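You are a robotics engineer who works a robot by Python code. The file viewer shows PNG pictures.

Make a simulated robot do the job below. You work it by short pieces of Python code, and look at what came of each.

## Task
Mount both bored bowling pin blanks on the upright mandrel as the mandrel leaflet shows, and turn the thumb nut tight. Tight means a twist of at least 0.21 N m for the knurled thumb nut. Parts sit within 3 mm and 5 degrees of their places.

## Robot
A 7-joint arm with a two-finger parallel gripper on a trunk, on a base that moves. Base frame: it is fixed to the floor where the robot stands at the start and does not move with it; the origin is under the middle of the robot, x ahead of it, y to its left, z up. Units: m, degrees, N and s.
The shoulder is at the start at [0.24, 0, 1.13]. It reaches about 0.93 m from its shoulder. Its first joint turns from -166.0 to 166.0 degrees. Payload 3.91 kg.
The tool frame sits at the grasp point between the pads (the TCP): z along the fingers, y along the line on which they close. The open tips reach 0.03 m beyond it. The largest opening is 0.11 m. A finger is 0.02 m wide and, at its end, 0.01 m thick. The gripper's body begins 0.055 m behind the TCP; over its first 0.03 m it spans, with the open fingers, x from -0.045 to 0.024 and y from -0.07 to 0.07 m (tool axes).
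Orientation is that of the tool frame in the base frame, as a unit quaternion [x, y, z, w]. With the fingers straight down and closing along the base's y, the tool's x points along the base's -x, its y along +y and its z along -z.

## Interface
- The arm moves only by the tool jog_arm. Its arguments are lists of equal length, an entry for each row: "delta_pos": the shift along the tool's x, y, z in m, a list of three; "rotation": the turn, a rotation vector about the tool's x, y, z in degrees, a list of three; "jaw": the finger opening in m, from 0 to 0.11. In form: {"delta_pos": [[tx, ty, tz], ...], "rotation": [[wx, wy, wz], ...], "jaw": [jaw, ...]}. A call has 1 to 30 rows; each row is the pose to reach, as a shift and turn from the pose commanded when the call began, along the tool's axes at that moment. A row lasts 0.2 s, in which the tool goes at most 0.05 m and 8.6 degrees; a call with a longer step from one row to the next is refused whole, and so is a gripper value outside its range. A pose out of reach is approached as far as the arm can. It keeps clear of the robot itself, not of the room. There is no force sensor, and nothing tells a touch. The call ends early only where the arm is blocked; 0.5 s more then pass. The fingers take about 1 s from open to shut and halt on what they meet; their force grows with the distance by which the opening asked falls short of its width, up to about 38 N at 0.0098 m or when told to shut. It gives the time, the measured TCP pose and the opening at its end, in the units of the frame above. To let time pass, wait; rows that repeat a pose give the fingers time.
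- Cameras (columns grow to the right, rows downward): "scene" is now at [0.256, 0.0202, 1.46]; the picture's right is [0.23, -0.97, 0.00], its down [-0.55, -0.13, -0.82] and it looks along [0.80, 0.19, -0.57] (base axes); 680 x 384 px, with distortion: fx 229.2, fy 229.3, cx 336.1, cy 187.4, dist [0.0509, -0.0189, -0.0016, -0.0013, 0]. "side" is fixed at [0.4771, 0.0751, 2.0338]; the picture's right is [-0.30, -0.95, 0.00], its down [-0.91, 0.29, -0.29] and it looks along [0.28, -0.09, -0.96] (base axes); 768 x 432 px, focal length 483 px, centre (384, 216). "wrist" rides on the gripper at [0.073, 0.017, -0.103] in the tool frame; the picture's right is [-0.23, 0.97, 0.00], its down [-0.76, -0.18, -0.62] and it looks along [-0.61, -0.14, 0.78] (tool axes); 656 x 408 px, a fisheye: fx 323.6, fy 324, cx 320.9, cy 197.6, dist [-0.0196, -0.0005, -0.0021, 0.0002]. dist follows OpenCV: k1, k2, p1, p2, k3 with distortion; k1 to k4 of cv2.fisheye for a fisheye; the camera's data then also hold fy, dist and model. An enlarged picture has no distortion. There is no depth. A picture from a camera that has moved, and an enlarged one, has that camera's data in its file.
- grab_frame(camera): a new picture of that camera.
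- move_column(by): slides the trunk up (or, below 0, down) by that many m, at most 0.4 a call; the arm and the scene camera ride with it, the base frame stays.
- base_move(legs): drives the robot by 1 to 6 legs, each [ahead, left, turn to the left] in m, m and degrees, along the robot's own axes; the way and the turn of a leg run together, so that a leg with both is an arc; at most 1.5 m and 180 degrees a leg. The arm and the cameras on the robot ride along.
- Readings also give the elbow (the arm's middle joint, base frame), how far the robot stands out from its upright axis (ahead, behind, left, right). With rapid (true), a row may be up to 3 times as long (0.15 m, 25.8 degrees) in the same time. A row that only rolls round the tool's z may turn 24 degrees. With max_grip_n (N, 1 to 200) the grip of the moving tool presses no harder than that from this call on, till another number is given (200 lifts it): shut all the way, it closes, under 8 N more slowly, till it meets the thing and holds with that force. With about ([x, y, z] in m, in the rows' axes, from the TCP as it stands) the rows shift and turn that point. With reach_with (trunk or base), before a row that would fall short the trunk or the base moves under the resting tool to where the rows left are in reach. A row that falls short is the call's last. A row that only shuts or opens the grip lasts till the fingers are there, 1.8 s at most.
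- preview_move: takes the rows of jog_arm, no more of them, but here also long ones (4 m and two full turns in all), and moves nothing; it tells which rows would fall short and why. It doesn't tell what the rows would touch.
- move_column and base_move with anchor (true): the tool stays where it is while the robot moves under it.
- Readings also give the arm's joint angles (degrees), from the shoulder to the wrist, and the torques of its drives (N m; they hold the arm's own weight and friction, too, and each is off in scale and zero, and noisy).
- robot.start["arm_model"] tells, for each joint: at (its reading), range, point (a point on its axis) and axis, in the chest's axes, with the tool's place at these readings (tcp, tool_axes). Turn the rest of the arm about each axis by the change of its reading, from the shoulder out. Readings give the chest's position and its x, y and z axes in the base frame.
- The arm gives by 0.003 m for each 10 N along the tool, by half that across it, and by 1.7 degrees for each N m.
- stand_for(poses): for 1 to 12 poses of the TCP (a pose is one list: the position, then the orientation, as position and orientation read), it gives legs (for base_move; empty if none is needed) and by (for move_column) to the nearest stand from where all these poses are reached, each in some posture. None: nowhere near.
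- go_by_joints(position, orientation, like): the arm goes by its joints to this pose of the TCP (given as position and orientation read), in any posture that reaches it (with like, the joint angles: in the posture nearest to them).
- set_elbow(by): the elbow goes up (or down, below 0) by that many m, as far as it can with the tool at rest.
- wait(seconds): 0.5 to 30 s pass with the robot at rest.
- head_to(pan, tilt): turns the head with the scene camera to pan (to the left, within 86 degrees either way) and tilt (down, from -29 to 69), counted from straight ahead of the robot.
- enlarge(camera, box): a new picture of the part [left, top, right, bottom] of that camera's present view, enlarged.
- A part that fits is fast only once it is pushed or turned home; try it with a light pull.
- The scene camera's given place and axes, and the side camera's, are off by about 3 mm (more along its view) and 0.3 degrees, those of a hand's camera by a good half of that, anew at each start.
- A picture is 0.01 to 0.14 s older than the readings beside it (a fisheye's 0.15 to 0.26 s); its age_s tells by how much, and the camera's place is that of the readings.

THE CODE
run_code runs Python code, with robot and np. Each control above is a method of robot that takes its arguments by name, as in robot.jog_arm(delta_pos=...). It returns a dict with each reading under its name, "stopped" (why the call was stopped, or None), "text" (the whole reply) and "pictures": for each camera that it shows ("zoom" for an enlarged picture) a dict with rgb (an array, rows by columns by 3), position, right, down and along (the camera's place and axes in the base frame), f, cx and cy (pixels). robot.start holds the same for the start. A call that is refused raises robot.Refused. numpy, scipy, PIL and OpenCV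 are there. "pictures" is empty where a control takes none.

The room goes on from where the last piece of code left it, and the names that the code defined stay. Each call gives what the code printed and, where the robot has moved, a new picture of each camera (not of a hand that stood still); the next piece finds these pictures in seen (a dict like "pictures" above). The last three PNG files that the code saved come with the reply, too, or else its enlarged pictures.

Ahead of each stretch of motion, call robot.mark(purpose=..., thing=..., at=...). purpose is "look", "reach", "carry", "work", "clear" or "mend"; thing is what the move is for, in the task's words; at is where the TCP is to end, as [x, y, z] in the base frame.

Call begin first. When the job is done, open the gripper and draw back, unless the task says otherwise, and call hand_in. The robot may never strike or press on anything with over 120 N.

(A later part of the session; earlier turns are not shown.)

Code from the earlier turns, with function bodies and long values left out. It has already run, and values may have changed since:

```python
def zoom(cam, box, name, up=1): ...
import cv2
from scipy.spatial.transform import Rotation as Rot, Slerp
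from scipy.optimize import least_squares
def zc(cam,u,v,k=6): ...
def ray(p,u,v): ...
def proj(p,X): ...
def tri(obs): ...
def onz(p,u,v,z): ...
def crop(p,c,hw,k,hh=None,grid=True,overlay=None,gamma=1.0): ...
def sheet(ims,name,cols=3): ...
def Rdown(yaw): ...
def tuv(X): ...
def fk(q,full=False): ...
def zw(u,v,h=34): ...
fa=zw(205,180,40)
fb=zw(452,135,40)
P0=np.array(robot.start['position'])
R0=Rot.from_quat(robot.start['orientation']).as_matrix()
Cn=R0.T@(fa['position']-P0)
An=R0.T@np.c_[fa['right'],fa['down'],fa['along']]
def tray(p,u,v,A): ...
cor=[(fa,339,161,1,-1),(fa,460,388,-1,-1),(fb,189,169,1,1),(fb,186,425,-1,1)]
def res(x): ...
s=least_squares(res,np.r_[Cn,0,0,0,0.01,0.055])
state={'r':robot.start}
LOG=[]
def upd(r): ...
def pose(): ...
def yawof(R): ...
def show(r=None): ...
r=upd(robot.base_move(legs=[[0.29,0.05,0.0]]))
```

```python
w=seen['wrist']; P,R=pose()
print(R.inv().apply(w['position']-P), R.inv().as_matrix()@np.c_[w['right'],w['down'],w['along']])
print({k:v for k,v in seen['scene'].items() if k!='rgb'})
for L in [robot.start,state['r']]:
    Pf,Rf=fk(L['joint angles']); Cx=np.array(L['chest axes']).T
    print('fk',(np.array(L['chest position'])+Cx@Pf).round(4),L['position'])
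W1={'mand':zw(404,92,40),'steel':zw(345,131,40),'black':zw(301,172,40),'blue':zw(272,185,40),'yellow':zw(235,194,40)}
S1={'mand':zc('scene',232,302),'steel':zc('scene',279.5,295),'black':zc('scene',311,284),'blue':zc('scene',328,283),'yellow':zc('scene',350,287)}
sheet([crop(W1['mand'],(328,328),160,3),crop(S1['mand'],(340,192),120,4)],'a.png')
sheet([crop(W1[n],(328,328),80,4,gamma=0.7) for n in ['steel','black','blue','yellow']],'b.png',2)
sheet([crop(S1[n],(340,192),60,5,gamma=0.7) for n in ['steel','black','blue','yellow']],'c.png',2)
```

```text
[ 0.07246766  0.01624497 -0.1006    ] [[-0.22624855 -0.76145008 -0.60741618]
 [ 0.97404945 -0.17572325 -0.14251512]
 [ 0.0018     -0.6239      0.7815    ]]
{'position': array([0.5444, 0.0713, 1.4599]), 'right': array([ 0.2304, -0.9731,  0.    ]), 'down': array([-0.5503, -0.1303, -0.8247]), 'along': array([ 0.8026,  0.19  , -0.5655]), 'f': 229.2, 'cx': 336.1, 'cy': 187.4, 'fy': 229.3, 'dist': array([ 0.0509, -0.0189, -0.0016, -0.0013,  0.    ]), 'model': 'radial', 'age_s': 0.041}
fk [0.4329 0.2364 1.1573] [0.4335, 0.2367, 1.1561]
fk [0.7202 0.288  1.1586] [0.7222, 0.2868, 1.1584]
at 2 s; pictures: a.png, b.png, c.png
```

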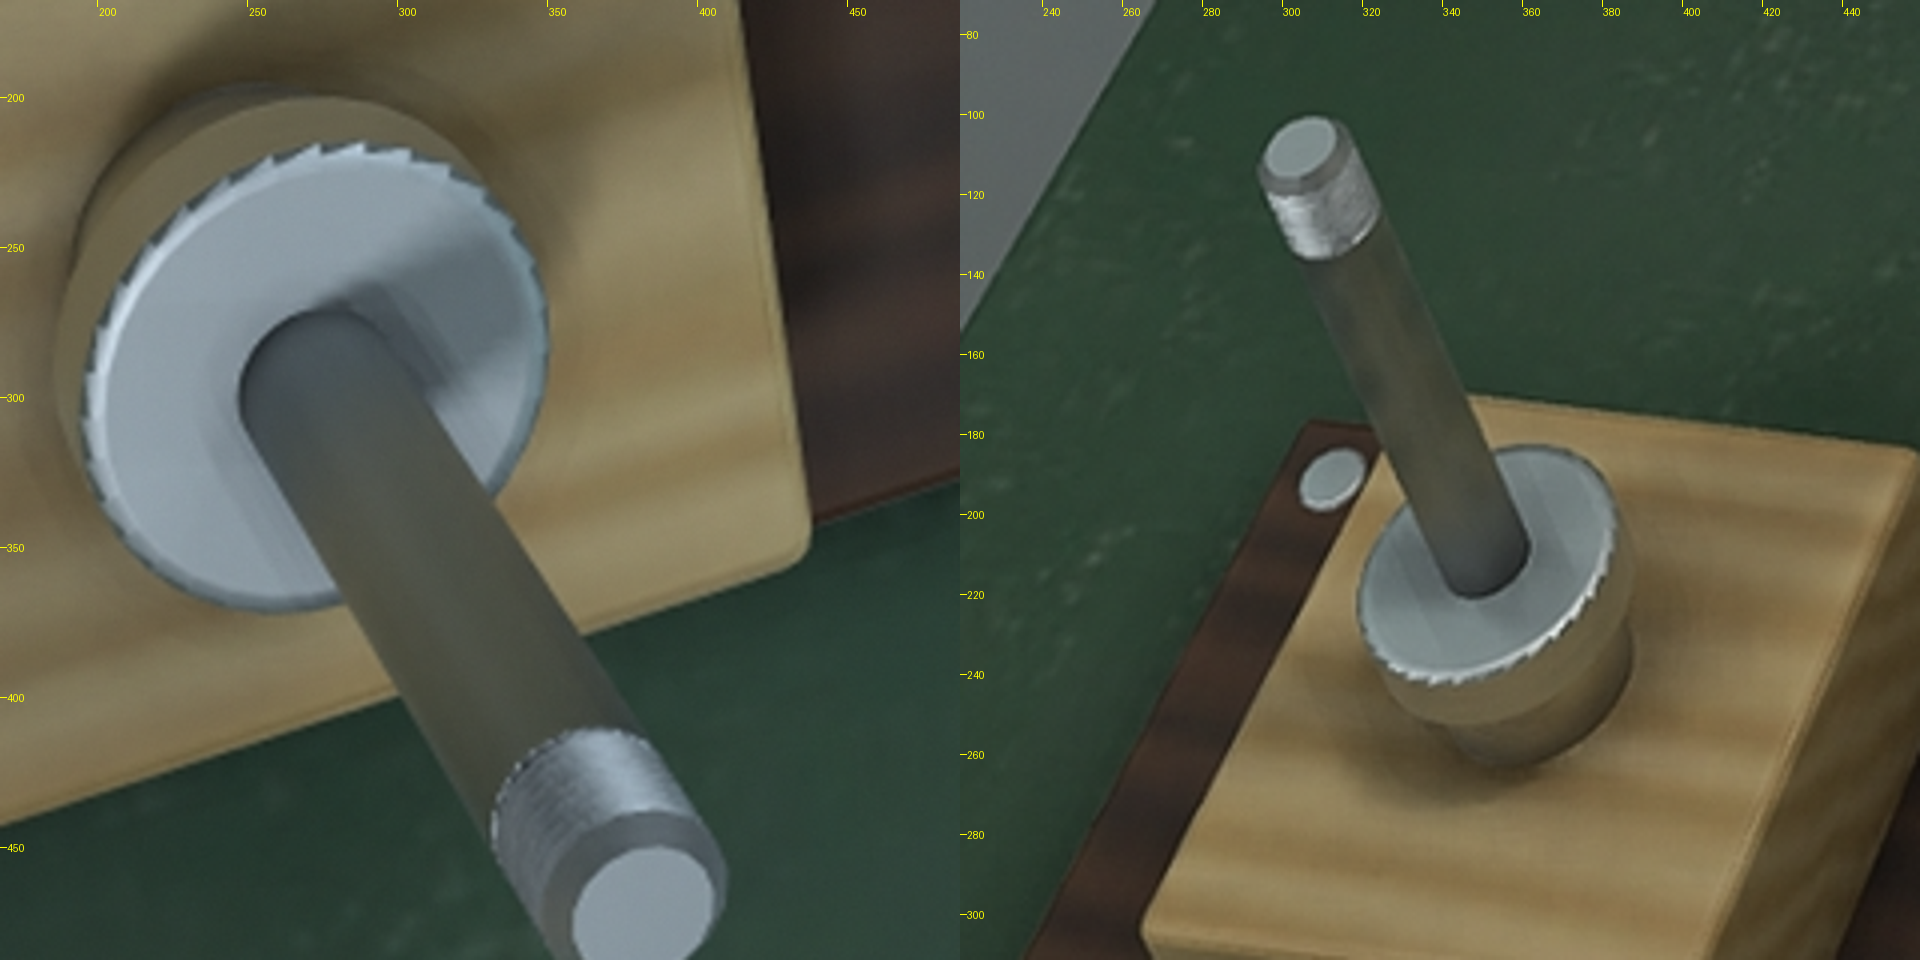

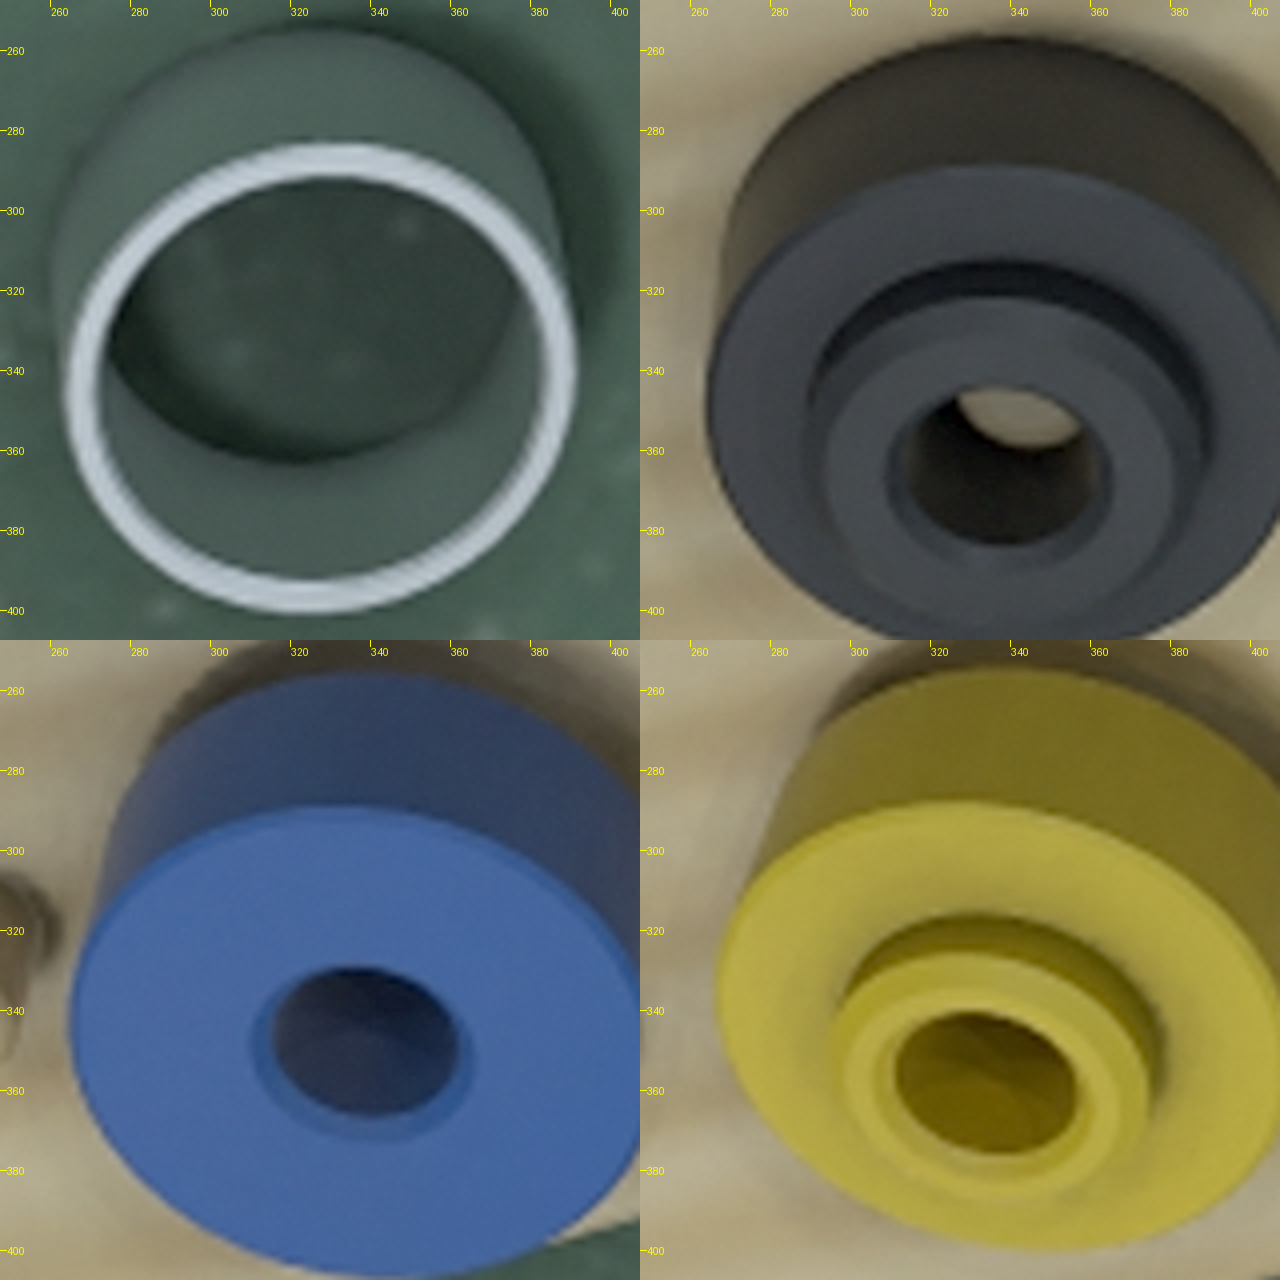

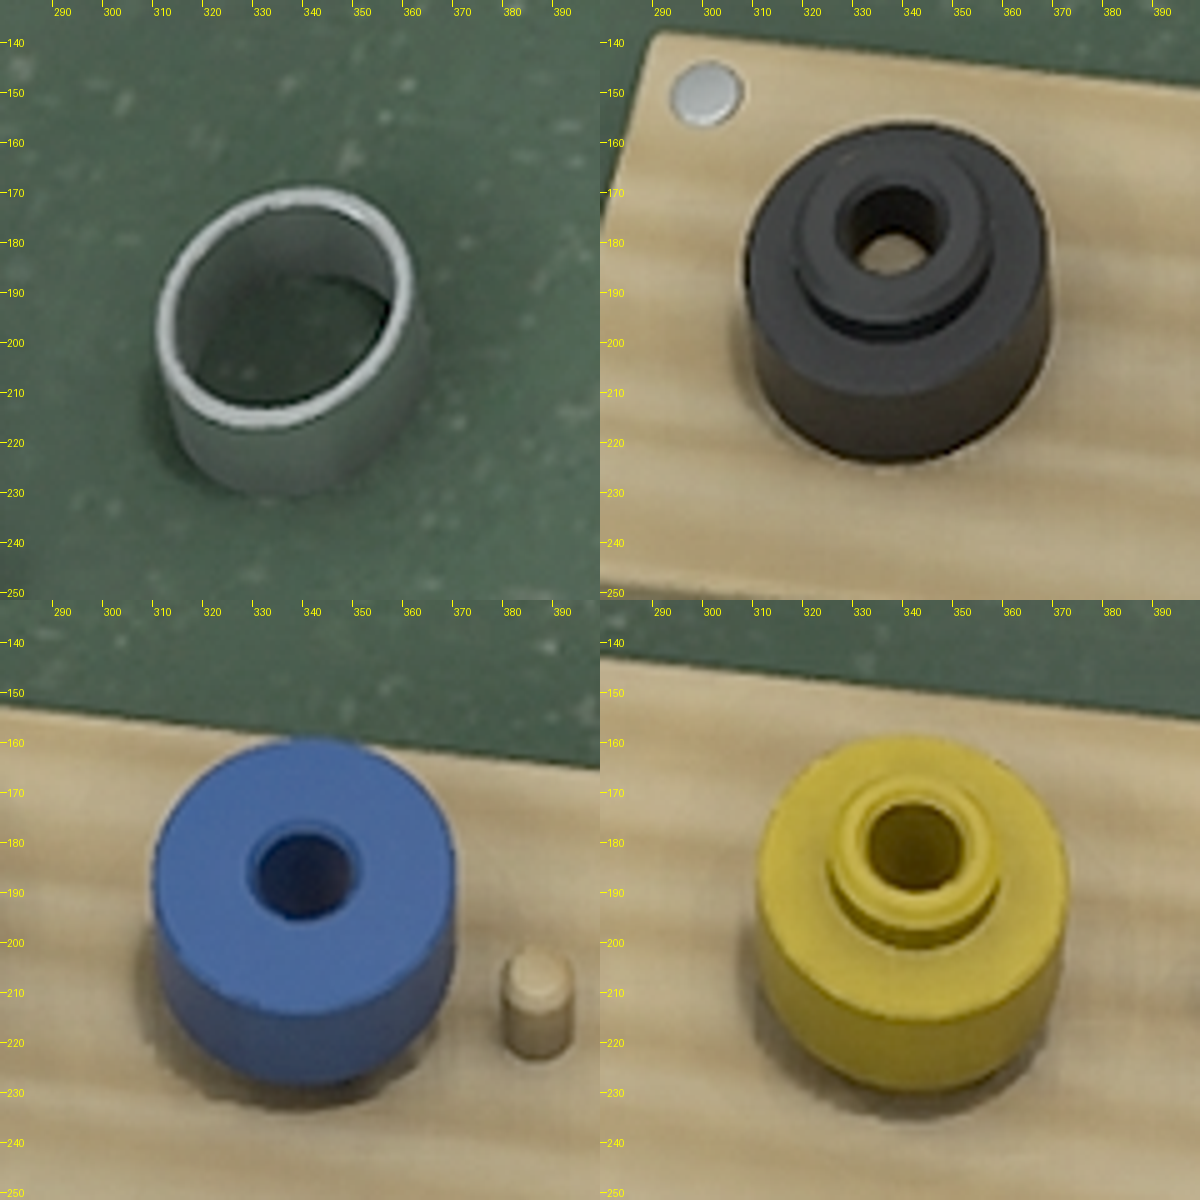

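```python
from scipy.ndimage import map_coordinates, gaussian_filter
def prep(p,sig=0.8):
    key='_g%.1f'%sig
    if key not in p:
        g=(p['rgb']/255.)**0.7*255
        p[key]=np.stack([gaussian_filter(g[...,c],sig) for c in range(3)],-1)
    return p[key]
def circ(c,r,th,ax=None):
    e1,e2=np.array([1.,0,0]),np.array([0,1.,0])
    if ax is not None:
        ax=np.array(ax)/np.linalg.norm(ax); e1=e1-ax*(e1@ax); e1/=np.linalg.norm(e1); e2=np.cross(ax,e1)*np.sign(ax[2])
    return np.array(c)+r*(np.outer(np.cos(th),e1)+np.outer(np.sin(th),e2))
def edges(p,uv,nr,w,pol=0,sig=0.8):
    g=prep(p,sig); t=np.arange(-w-1,w+1.01,0.25)
    U=uv[:,None,:]+nr[:,None,:]*t[None,:,None]-0.5
    V=np.stack([map_coordinates(g[...,c],[U[...,1],U[...,0]],order=1,mode='nearest') for c in range(3)],-1)
    D=(V[:,4:]-V[:,:-4]); tt=t[2:-2]
    M=np.linalg.norm(D,axis=-1) if pol==0 else np.maximum(pol*D.sum(-1)/1.732,0)
    Mw=M*np.exp(-0.5*(tt/(1.2*w))**2)
    i=np.clip(Mw.argmax(1),1,len(tt)-2); k=np.arange(len(uv))
    a,b,c=M[k,i-1],M[k,i],M[k,i+1]
    off=tt[i]+0.25*np.clip(0.5*(a-c)/np.minimum(a-2*b+c,-1e-6),-1,1)
    H,W=g.shape[:2]; ok=(uv[:,0]>2)&(uv[:,0]<W-2)&(uv[:,1]>2)&(uv[:,1]<H-2)
    return uv+nr*off[:,None], b*ok
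def arcth(p,c,arc,n=120):
    d=np.array(p['position'])-c; a0=np.arctan2(d[1],d[0])
    if arc is None: arc=[(-180,180)]
    th=np.radians(np.arange(-180,180,360/n)); m=np.zeros(len(th),bool)
    for lo,hi in arc: m|=((np.degrees(th)-lo)%360)<=(hi-lo)
    return th[m]+a0     # 0 = the side nearest to the camera
def fitc(p,c,r,arc=None,pol=0,ws=(6,3,2,1.5),fixr=False,sig=0.8,minm=3):
    x=np.r_[c[0],c[1],r]; z=c[2]
    for w in ws:
        cc=np.r_[x[:2],z]; th=arcth(p,cc,arc)
        uv=proj(p,circ(cc,x[2],th)); tg=proj(p,circ(cc,x[2],th+1e-3))-uv
        nr=np.c_[tg[:,1],-tg[:,0]]; nr/=np.linalg.norm(nr,axis=1)[:,None]
        nr*=np.sign(((uv-proj(p,cc))*nr).sum(1))[:,None]
        e,m=edges(p,uv,nr,w,pol,sig); k=m>minm
        def f(y): return ((proj(p,circ([y[0],y[1],z],r if fixr else y[2],th))-e)*nr).sum(1)[k]
        s=least_squares(f,x,loss='cauchy',f_scale=max(0.3,w/6),x_scale=1e-3); x=s.x
        if fixr: x[2]=r
    return dict(c=np.r_[x[:2],z],r=x[2],e=e[k],uv=proj(p,circ([x[0],x[1],z],x[2],th)),mad=float(np.median(abs(s.fun))),n=int(k.sum()),p=p)
F={}
def FC(key,p,uv,z,r,**k):
    c=onz(p,uv[0],uv[1],z); f=fitc(p,c,r,**k); F[key]=f
    print(key,f['c'].round(4),'D %.2f'%(2000*f['r']),'mad %.2f'%f['mad'],f['n']); return f
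FC(('steel','w1'),W1['steel'],(328.3,342.5),0.875,0.011,pol=-1)
FC(('steel_in','w1'),W1['steel'],(328.3,342.5),0.875,0.0096,pol=1)
FC(('tip','w1'),W1['mand'],(382.7,472),0.996,0.003,pol=-1)
FC(('mand','w1'),W1['mand'],(273.7,294.7),0.928,0.012,arc=[(-150,150)])
FC(('blue','w1'),W1['blue'],(338,349),0.89,0.014)
FC(('bluehole','w1'),W1['blue'],(338.5,348),0.889,0.0045,arc=[(60,300)],ws=(3,2,1.5))
FC(('black','w1'),W1['black'],(338,351),0.885,0.014)
FC(('yellow','w1'),W1['yellow'],(339,344),0.89,0.014)
FC(('steel','s1'),S1['steel'],(337,193.3),0.875,0.011,pol=-1,ws=(3,2,1))
FC(('tip','s1'),S1['mand'],(305.2,108.7),0.996,0.003,pol=-1,ws=(2,1))
FC(('mand','s1'),S1['mand'],(351.7,213),0.928,0.012,arc=[(-150,150)],ws=(3,2,1))
FC(('blue','s1'),S1['blue'],(341,187),0.89,0.014,ws=(3,2,1))
FC(('black','s1'),S1['black'],(339,183.5),0.885,0.014,ws=(3,2,1))
FC(('yellow','s1'),S1['yellow'],(342.6,187.5),0.89,0.014,ws=(3,2,1))
def ov(keys,hw,k):
    p=F[keys[0]]['p']; c=np.mean([F[q]['uv'].mean(0) for q in keys],0)
    return crop(p,c,hw,k,gamma=0.7,grid=False,overlay=[(F[q]['uv']-0.5,(255,0,0)) for q in keys])
sheet([ov([('steel','w1'),('steel_in','w1')],100,3),ov([('tip','w1'),('mand','w1')],150,2),ov([('blue','w1'),('bluehole','w1')],100,3),ov([('black','w1')],100,3),ov([('yellow','w1')],100,3),ov([('tip','s1'),('mand','s1')],100,3)],'a.png')
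print(W1['mand']['position'])
```

```text
('steel', 'w1') [0.8464 0.2912 0.875 ] D 21.99 mad 0.25 120
('steel_in', 'w1') [0.8463 0.2912 0.875 ] D 19.20 mad 0.24 120
('tip', 'w1') [0.7736 0.3609 0.996 ] D 5.90 mad 0.16 120
('mand', 'w1') [0.7735 0.3607 0.928 ] D 22.90 mad 0.48 101
('blue', 'w1') [0.9029 0.1722 0.89  ] D 27.76 mad 0.14 120
('bluehole', 'w1') [0.9033 0.172  0.889 ] D 8.70 mad 0.15 80
('black', 'w1') [0.8942 0.2185 0.885 ] D 27.78 mad 0.16 120
('yellow', 'w1') [0.9052 0.1111 0.89  ] D 27.78 mad 0.13 120
('steel', 's1') [0.8473 0.2984 0.875 ] D 22.15 mad 0.14 120
('tip', 's1') [0.7749 0.3684 0.996 ] D 5.98 mad 0.14 120
('mand', 's1') [0.7743 0.3678 0.928 ] D 23.58 mad 0.26 101
('blue', 's1') [0.9041 0.1785 0.89  ] D 27.77 mad 0.20 120
('black', 's1') [0.8953 0.2252 0.885 ] D 27.89 mad 0.19 120
('yellow', 's1') [0.9064 0.1171 0.89  ] D 27.86 mad 0.19 120
[0.6497 0.3029 1.259 ]
at 2 s; pictures: a.png
```

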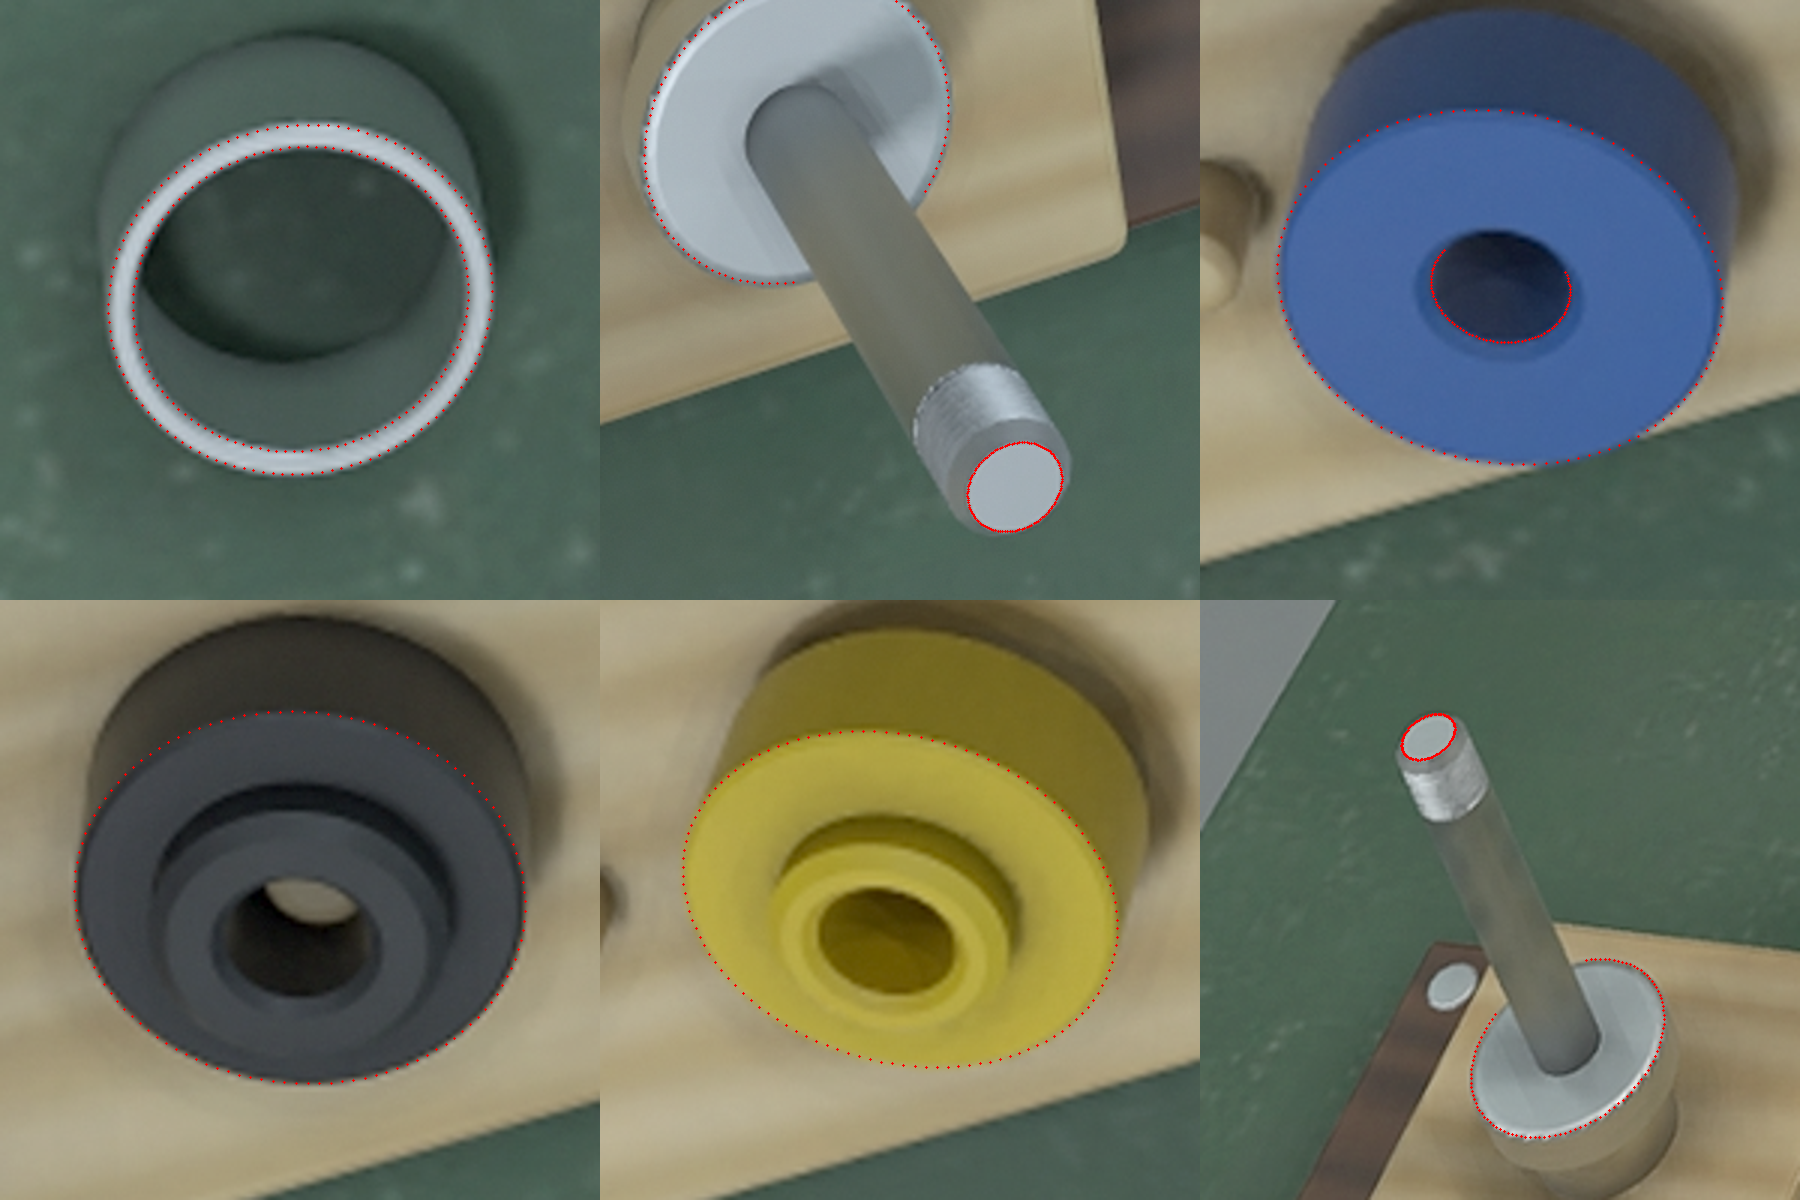

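```python
CMD={'p':np.array([0.7221,0.2874,1.157]),'yaw':0.07,'jaw':0.11}
def plan(wps,vmax=0.04,wmax=8.0,acc=0.014,blend=0.03,nmin=2):
    """wps: list of (xyz, yaw or None, jaw or None). Rounded polyline, eased in and out."""
    pts=[np.r_[CMD['p'],CMD['yaw'],CMD['jaw']]]
    for p,y,j in wps: pts.append(np.r_[p,np.nan if y is None else y,np.nan if j is None else j])
    pts=np.array(pts); L=np.r_[0,np.cumsum(np.maximum(np.linalg.norm(np.diff(pts[:,:3],axis=0),axis=1),1e-6))]
    for c in (3,4):
        k=~np.isnan(pts[:,c]); pts[:,c]=np.interp(L,L[k],pts[k,c])
    dense=[pts[0]]
    for i in range(1,len(pts)-1):
        a,b,c=pts[i-1],pts[i],pts[i+1]; la,lc=L[i]-L[i-1],L[i+1]-L[i]
        bl=blend[i-1] if np.ndim(blend) else blend
        s0=b+(a-b)*min(bl,la*0.5)/la; s1=b+(c-b)*min(bl,lc*0.5)/lc
        for t in np.linspace(0,1,15): dense.append((1-t)**2*s0+2*t*(1-t)*b+t*t*s1)
    dense.append(pts[-1]); dense=np.array(dense)
    ds=np.maximum(np.maximum(np.linalg.norm(np.diff(dense[:,:3],axis=0),axis=1),abs(np.diff(dense[:,3]))/wmax*vmax),1e-9)
    S=np.r_[0,np.cumsum(ds)]; n=nmin
    while True:
        i=np.arange(n); v=np.minimum(np.minimum((i+0.7)*acc,(n-i-0.5)*acc),vmax)
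        if v.sum()>=S[-1]: break
        n+=1
    s=np.cumsum(v)/v.sum()*S[-1]
    return np.stack([np.interp(s,S,dense[:,c]) for c in range(5)],1)
def torows(T):
    Rc=Rdown(CMD['yaw'])
    return dict(delta_pos=[[float(x) for x in Rc.inv().apply(t[:3]-CMD['p'])] for t in T],rotation=[[0.,0.,float(-(t[3]-CMD['yaw']))] for t in T],jaw=[float(np.clip(t[4],0,0.11)) for t in T])
def run(T,**kw):
    for i in range(0,len(T),30):
        Tc=T[i:i+30]
        r=upd(robot.jog_arm(**torows(Tc),**kw))
        CMD['p']=Tc[-1][:3].copy();CMD['yaw']=float(Tc[-1][3]);CMD['jaw']=float(Tc[-1][4])
        LOG[-1]['cmd']=(CMD['p'].copy(),CMD['yaw'])
        if r['stopped']: print('STOPPED',r['text']); break
    show(); print('  err mm',((np.array(r['position'])-CMD['p'])*1000).round(1),'rows',len(T))
    return r
def pv(T):
    r=robot.preview_move(**torows(T[np.unique(np.linspace(0,len(T)-1,min(30,len(T))).round().astype(int))])); print(r['text'])
goal=np.array([0.8942,0.2185,0.947])
T=plan([(goal+[-0.03,0.012,0.075],None,None),(goal,60,0.046)],blend=0.06)
print(T.round(3)); pv(T)
```

```text
[[7.2800e-01 2.8500e-01 1.1510e+00 1.8260e+00 1.0800e-01]
 [7.4200e-01 2.7900e-01 1.1380e+00 6.0920e+00 1.0400e-01]
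 [7.6500e-01 2.7000e-01 1.1170e+00 1.2866e+01 9.6000e-02]
 [7.8800e-01 2.6100e-01 1.0940e+00 2.0035e+01 8.9000e-02]
 [8.1200e-01 2.5100e-01 1.0710e+00 2.7203e+01 8.1000e-02]
 [8.3600e-01 2.4200e-01 1.0490e+00 3.4372e+01 7.3000e-02]
 [8.5700e-01 2.3400e-01 1.0240e+00 4.1541e+01 6.6000e-02]
 [8.7400e-01 2.2700e-01 9.9600e-01 4.8709e+01 5.8000e-02]
 [8.8500e-01 2.2200e-01 9.6900e-01 5.4982e+01 5.1000e-02]
 [8.9200e-01 2.1900e-01 9.5200e-01 5.8745e+01 4.7000e-02]
 [8.9400e-01 2.1800e-01 9.4700e-01 6.0000e+01 4.6000e-02]]
every row is in reach
at 2 s; pictures: scene, wrist, side
```

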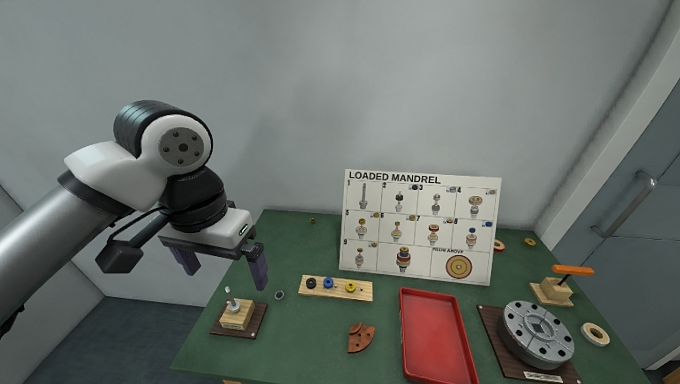

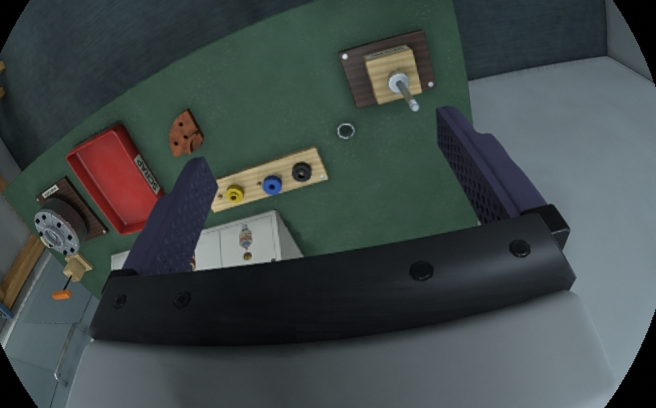

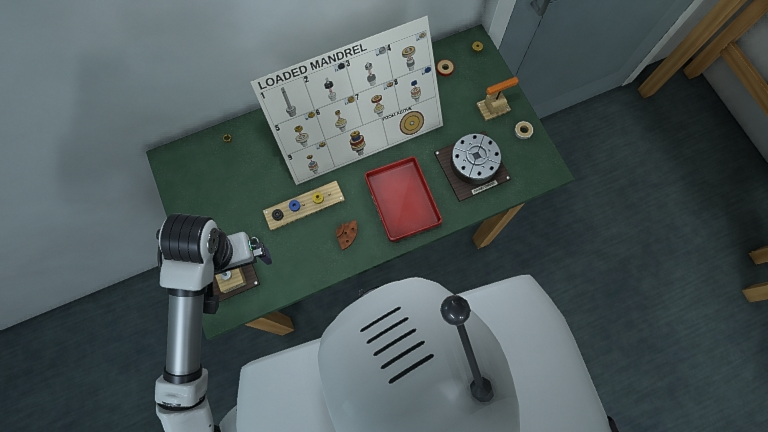

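```python
robot.mark(purpose='reach',thing='black bushing',at=[0.8942,0.2185,0.900])
r=run(T)
```

```text
t 5.7 pos [0.8945, 0.2188, 0.9477] yaw 59.84 lean [0.04 0.16] gap 0.0461 stop None
  q [-86.0, 104.3, 94.6, 123.6, 80.5, 78.5, 84.3] tau [-0.04, 13.14, -8.07, -1.12, 0.09, -0.04, -0.12] elbow [0.5867, 0.3981, 1.217] base [0.2877, 0.0494, 0.2] chest [0.4297, 0.0516, 1.1323]
  err mm [0.3 0.3 0.7] rows 11
at 6 s; pictures: scene, wrist, side
```

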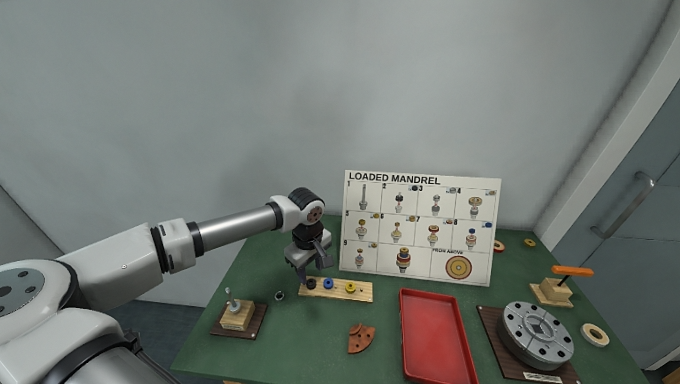

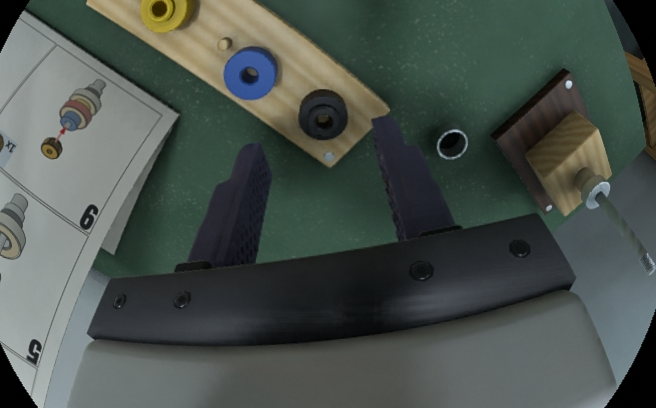

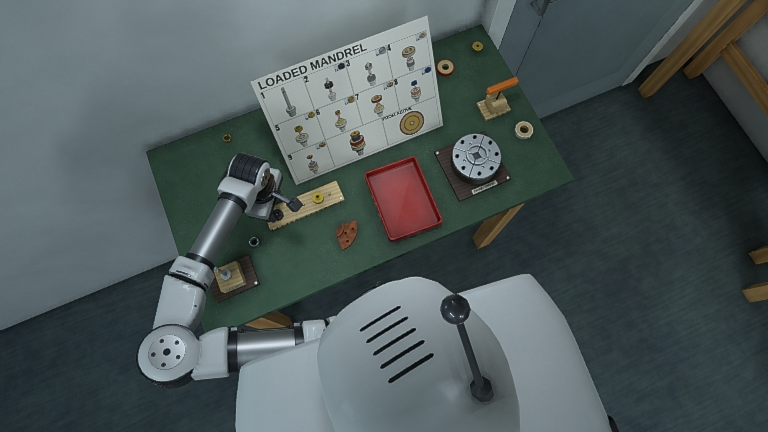

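```python
def fishuv(w,X):
    d=np.array(X)-w['position']; x,y,z=d@w['right'],d@w['down'],d@w['along']
    th=np.arctan2(np.hypot(x,y),z); k=w['dist']; td=th*(1+k[0]*th**2+k[1]*th**4+k[2]*th**6+k[3]*th**8)
    return w['cx']+w['f']*td*x/np.hypot(x,y), w['cy']+w['fy']*td*y/np.hypot(x,y)
def sceneuv(w,X):
    d=np.array(X)-w['position']; x,y,z=d@w['right'],d@w['down'],d@w['along']
    uv,_=cv2.projectPoints(np.array([[x,y,z]]),np.zeros(3),np.zeros(3),np.array([[w['f'],0,w['cx']],[0,w['fy'],w['cy']],[0,0,1.]]),np.array(w['dist']))
    return uv.ravel()
def zwX(X,h=45):
    w=robot.grab_frame(camera='wrist')['pictures']['wrist']; u,v=fishuv(w,X)
    u=min(max(u,h),656-h); v=min(max(v,h),408-h)
    p=zw(float(u),float(v),h); p['cmd']=(CMD['p'].copy(),CMD['yaw']); p['read']=pose(); return p
def zsX(X,k=6):
    w=robot.grab_frame(camera='scene')['pictures']['scene']; u,v=sceneuv(w,X); return zc('scene',float(u),float(v),k)
PW={'steel':[0.8464,0.2912,0.875],'tip':[0.7736,0.3609,0.996],'mand':[0.7735,0.3607,0.928],'blue':[0.9029,0.1722,0.89],'black':[0.8942,0.2185,0.885],'yellow':[0.9052,0.1111,0.89]}
RAD={'steel':0.011,'tip':0.00295,'mand':0.0115,'blue':0.0139,'black':0.0139,'yellow':0.0139}
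W2={n:zwX(PW[n]) for n in PW}
P,R=pose(); w=W2['black']; print(R.inv().apply(w['position']-P), Rdown(CMD['yaw']).inv().apply(w['position']-CMD['p']))
for n in ['steel','blue','black','yellow','mand']:
    uv=proj(W2[n],PW[n])[0]
    FC((n,'w2'),W2[n],uv,PW[n][2],RAD[n],ws=(25,15,8,4,2,1.5) if n!='steel' else (15,8,4,2),pol=-1 if n=='steel' else 0,sig=1.2)
fa2=zw(255,165,40); fb2=zw(385,138,40)
sheet([ov([(n,'w2')],200,2) for n in ['steel','blue','black','yellow','mand']],'a.png')
sheet([crop(fa2,(328,328),328,1,gamma=0.6),crop(fb2,(328,328),328,1,gamma=0.6)],'b.png')
```

```text
[ 0.07184176  0.01611745 -0.10158469] [ 0.07166537  0.01612807 -0.1021    ]
('steel', 'w2') [0.8474 0.2928 0.875 ] D 22.08 mad 0.19 120
('blue', 'w2') [0.9034 0.1742 0.89  ] D 27.53 mad 0.17 120
('black', 'w2') [0.8948 0.2204 0.885 ] D 27.60 mad 0.17 120
('yellow', 'w2') [0.9054 0.1136 0.89  ] D 27.53 mad 0.16 99
('mand', 'w2') [0.7763 0.3599 0.928 ] D 23.21 mad 0.45 107
at 6 s; pictures: b.png
```

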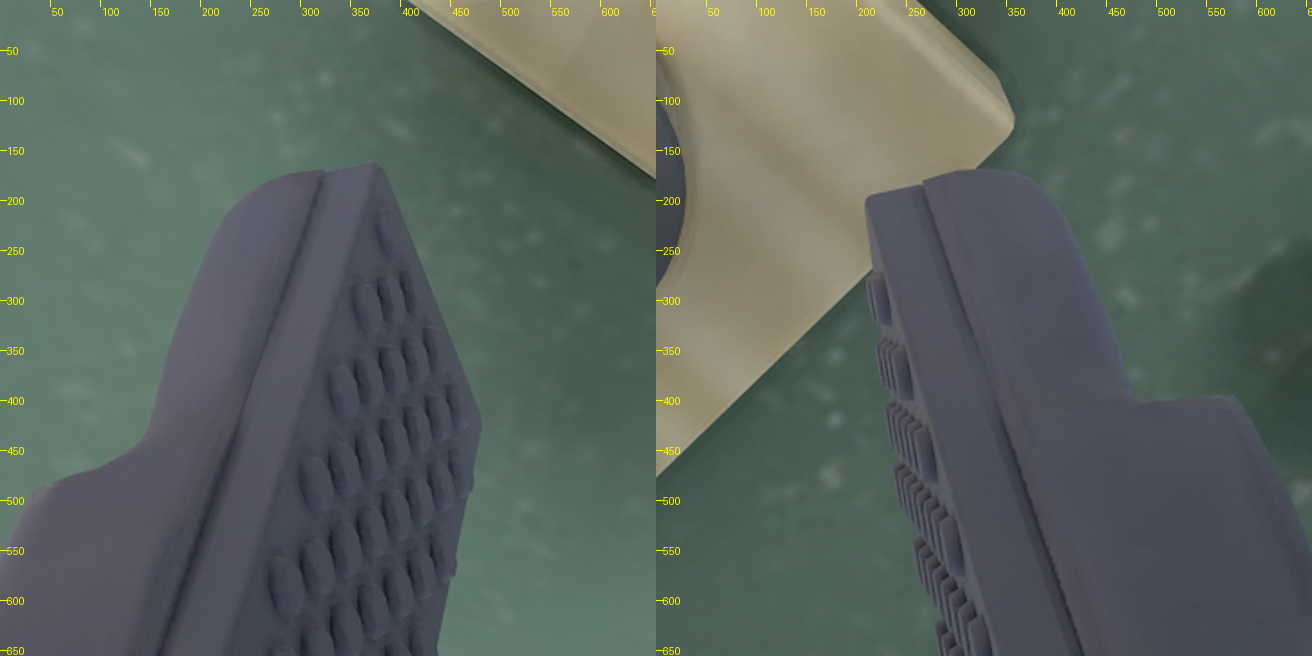

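```python
cor=[(fa,339,161,1,-1,0.1098),(fa,460,388,-1,-1,0.1098),(fb,189,169,1,1,0.1098),(fb,186,425,-1,1,0.1098),(fa2,381,161,1,-1,0.0461),(fa2,483,420,-1,-1,0.0461),(fb2,207,197,1,1,0.0461)]
def axes(p): return np.c_[p['right'],p['down'],p['along']]
def mkview(p,cmdp,readp,readR):
    Rp=Rot.from_matrix(axes(p)@An.T); Rm=Rot.concatenate([Rp,readR]).mean()
    pc=p['position']-Rm.apply([0.0717,0.0162,-0.102])
    return dict(R=Rm,p=(np.array(cmdp)*1.0+np.array(readp)*0.6+pc*0.6)/2.2,raw=(np.array(cmdp),np.array(readp),pc))
V={'w1':mkview(W1['mand'],[0.7221,0.2874,1.157],LOG[0]['position'],Rot.from_quat(LOG[0]['orientation'])),
   'w2':mkview(W2['black'],CMD['p'],*pose())}
def obs_of(f):
    p=f['p']; d=axes(p).T@(f['c']-p['position']); n=np.linalg.norm(d); return d/n, f['r']/n
def bundle(pts,views,verbose=True,noR=('mand','tip')):
    pn=list(pts); vn=list(views)
    x0=np.r_[0.0715,0.0170,0,0,0,0.0096,0.0,0.026,np.zeros(6*len(vn)),np.concatenate([np.r_[PW[n],RAD[n]] for n in pn])]
    def res(x):
        C=np.r_[x[0],x[1],-0.102];A=Rot.from_rotvec(x[2:5]).as_matrix()@An;out=list(x[2:5]/np.radians(0.25))+[(x[0]-0.0717)/0.002,(x[1]-0.0162)/0.002,x[6]/0.0005]
        for p,u,v,sx,sy,g in cor:
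            X=A.T@(np.array([sx*x[5],sy*(g/2+x[6]),x[7]])-C)
            out+=[(p['cx']+p['f']*X[0]/X[2]-u)/2,(p['cy']+p['f']*X[1]/X[2]-v)/2]
        o=8+6*len(vn)
        for i,v in enumerate(vn):
            dv=x[8+6*i:14+6*i]; out+=list(dv[:3]/0.0005)+list(dv[3:]/np.radians(0.06))
            Rv=(Rot.from_rotvec(dv[3:])*V[v]['R']).as_matrix(); pv_=V[v]['p']+dv[:3]+Rv@C
            for j,n in enumerate(pn):
                if (n,v) not in F: continue
                d,ar=obs_of(F[(n,v)]); X=(Rv@A).T@(x[o+4*j:o+4*j+3]-pv_); L=np.linalg.norm(X)
                out+=list((X/L-d)*L/(0.0001 if n!='mand' else 0.00025))+[(ar*L-x[o+4*j+3])/(0.00003 if n not in noR else 0.0003)]
        if 'tip' in pn and 'mand' in pn:
            a,b=o+4*pn.index('tip'),o+4*pn.index('mand'); out+=list((x[a:a+2]-x[b:b+2])/0.0001)
        for j,n in enumerate(pn): out+=list((x[o+4*j:o+4*j+3]-PW[n])/0.01)
        return np.array(out)
    s=least_squares(res,x0,x_scale=1e-3); x=s.x; cov=np.linalg.inv(s.jac.T@s.jac); sd=np.sqrt(np.diag(cov)); o=8+6*len(vn)
    if verbose:
        print('cam xy',(x[:2]*1e3).round(2),(sd[:2]*1e3).round(2),'rot',np.degrees(x[2:5]).round(3),'pad hw,delta,tip',(x[5:8]*1e3).round(2),(sd[5:8]*1e3).round(2),'chi2 %.1f n %d'%(2*s.cost,len(s.fun)-len(x)))
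        for i,v in enumerate(vn): print(' ',v,(x[8+6*i:11+6*i]*1e3).round(2),np.degrees(x[11+6*i:14+6*i]).round(3))
        for j,n in enumerate(pn): print(' ',n,x[o+4*j:o+4*j+3].round(4),'D %.2f'%(2e3*x[o+4*j+3]),(sd[o+4*j:o+4*j+3]*1e3).round(2))
    return dict(C=np.r_[x[0],x[1],-0.102],A=Rot.from_rotvec(x[2:5]).as_matrix()@An,tip=x[7],pts={n:x[o+4*j:o+4*j+4] for j,n in enumerate(pn)},
        views={v:(V[v]['p']+x[8+6*i:11+6*i],Rot.from_rotvec(x[11+6*i:14+6*i])*V[v]['R']) for i,v in enumerate(vn)})
B=bundle(PW,V)
for v in V: print(v,[q.round(4) for q in V[v]['raw']])
def truecam(p,B,tp,tR):
    q=dict(p); A=tR.as_matrix()@B['A']; q['position']=tp+tR.apply(B['C']); q['right'],q['down'],q['along']=A.T; return q
pb=truecam(W2['black'],B,*B['views']['w2']); c=B['pts']['black']
th=np.linspace(0,2*np.pi,90)
crop(pb,(328,328),250,3,gamma=0.5,overlay=[(proj(pb,circ(c[:3]+[0,0,dz],r,th))-.5,col) for dz,r,col in [(0,c[3],(255,0,0)),(-0.011,c[3],(0,255,0)),(0.0045,0.0084,(0,255,255)),(0.0005,0.0093,(255,255,0))]]).save('a.png')
```

```text
cam xy [75.71 18.99] [0.37 0.34] rot [0.143 0.165 0.099] pad hw,delta,tip [10.16  3.84 34.66] [0.07 0.14 0.44] chi2 91.4 n 52
  w1 [-0.01 -0.6   0.34] [-0.018 -0.011 -0.026]
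  w2 [ 0.06  0.58 -0.3 ] [-0.007  0.003  0.   ]
  steel [0.8434 0.2924 0.8722] D 22.26 [0.5  0.48 0.82]
  tip [0.7706 0.3631 0.994 ] D 5.95 [0.49 0.49 0.73]
  mand [0.7706 0.3631 0.924 ] D 23.49 [0.49 0.49 0.82]
  blue [0.9002 0.1724 0.8872] D 27.99 [0.62 0.48 0.85]
  black [0.8913 0.2192 0.8825] D 27.98 [0.57 0.46 0.81]
  yellow [0.9022 0.1109 0.8875] D 27.98 [0.67 0.57 0.97]
w1 [array([0.7221, 0.2874, 1.157 ]), array([0.7222, 0.2868, 1.1584]), array([0.7214, 0.2867, 1.157 ])]
w2 [array([0.8942, 0.2185, 0.947 ]), array([0.8945, 0.2188, 0.9477]), array([0.8944, 0.2185, 0.9472])]
at 6 s; pictures: a.png
```

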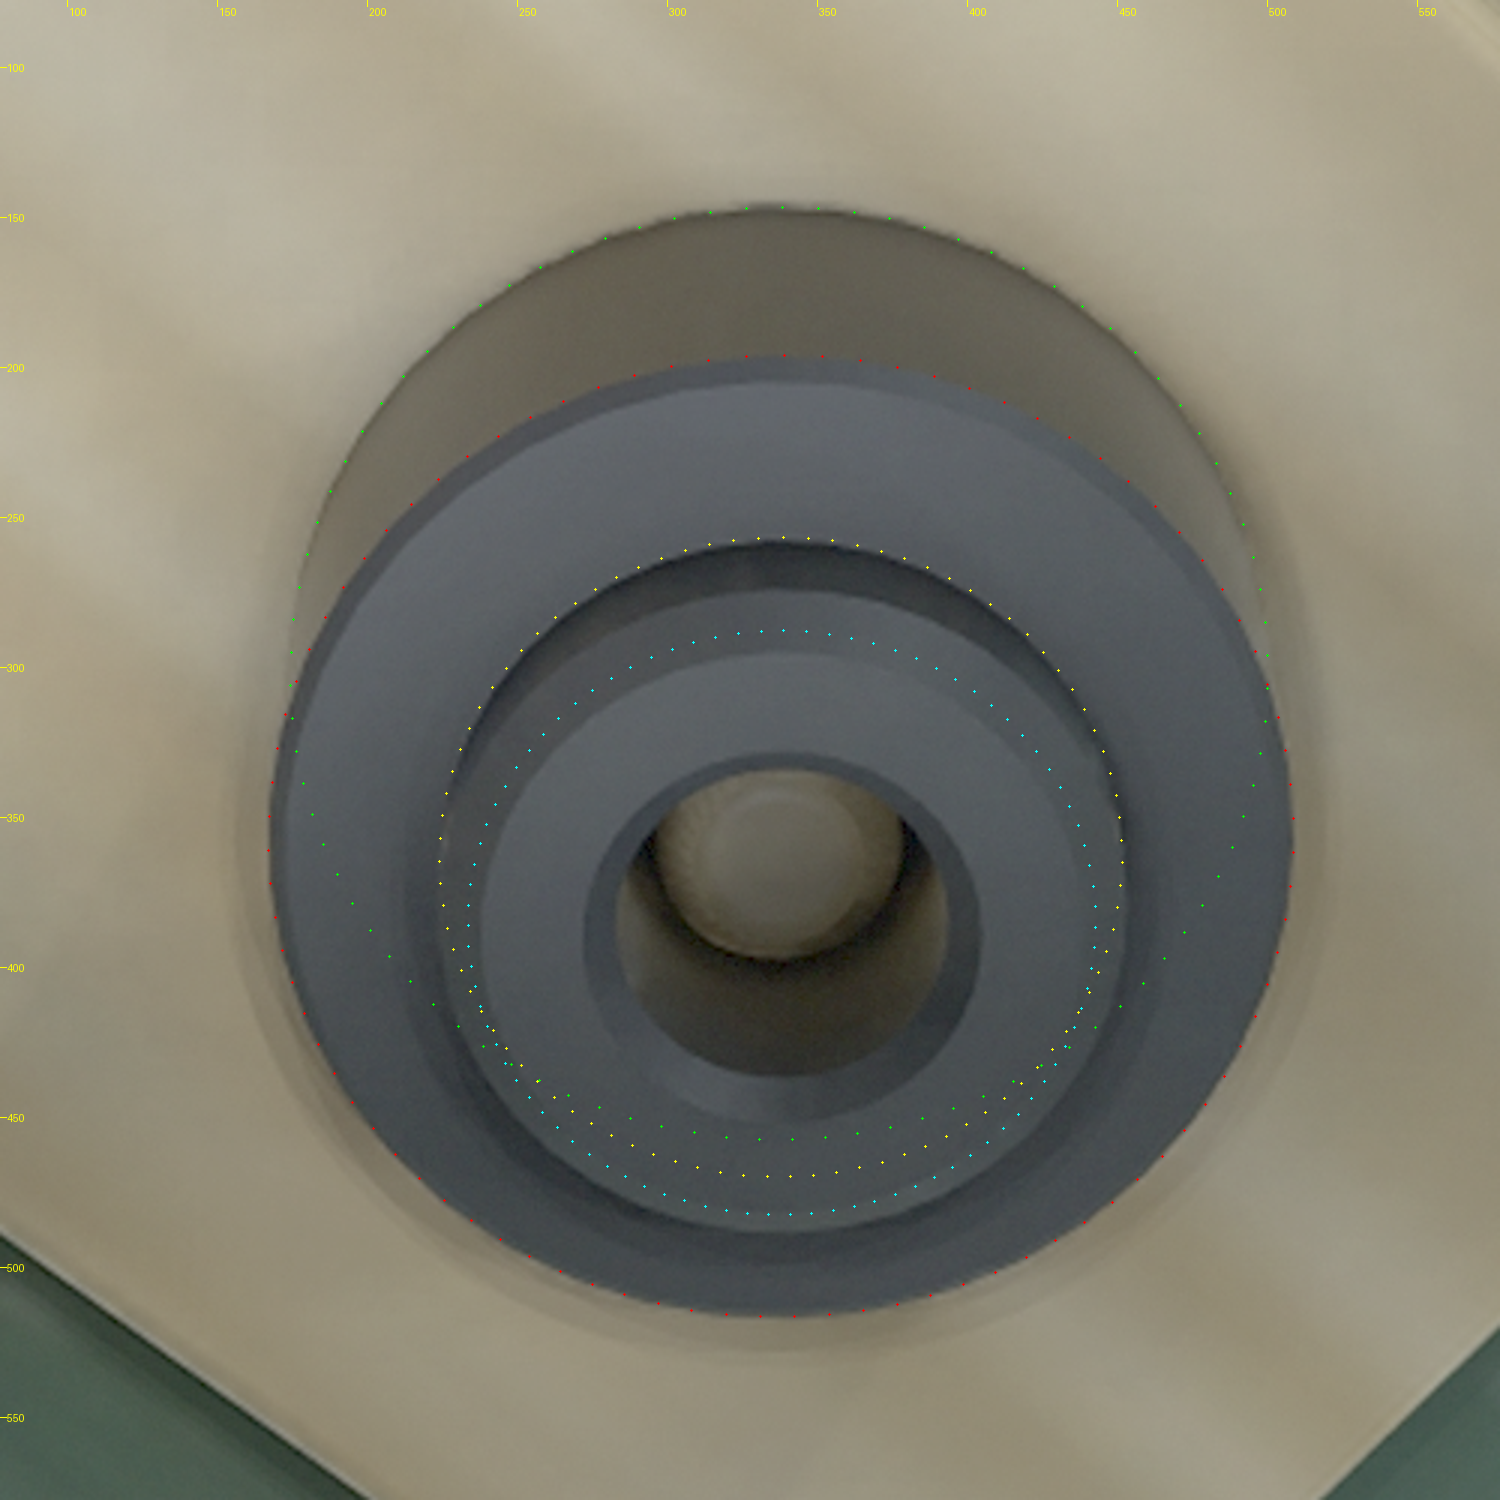

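```python
print(fa2['age_s'],fb2['age_s'],W2['black']['age_s'])
r=robot.grab_frame(camera='wrist'); print(r['text'])
fa3=zw(255,165,40); fb3=zw(385,138,40); print(fa3['age_s'])
sg=zsX(CMD['p']+[0,0,-0.02])
Rg=Rdown(CMD['yaw'])
pts=np.array([[sx*0.01,sy*0.023,0.03] for sx in(-1,1) for sy in(-1,1)])
sheet([crop(fa3,(328,328),328,1,gamma=0.6),crop(fb3,(328,328),328,1,gamma=0.6)],'a.png')
crop(sg,(340,192),150,4,gamma=0.5,overlay=[(proj(sg,CMD['p']+Rg.apply(pts))-.5,(255,0,0)),(proj(sg,B['pts']['black'][:3])-.5,(0,255,0))]).save('b.png')
```

```text
0.253 0.253 0.253
taken
0.253
at 6 s; pictures: a.png, b.png
```

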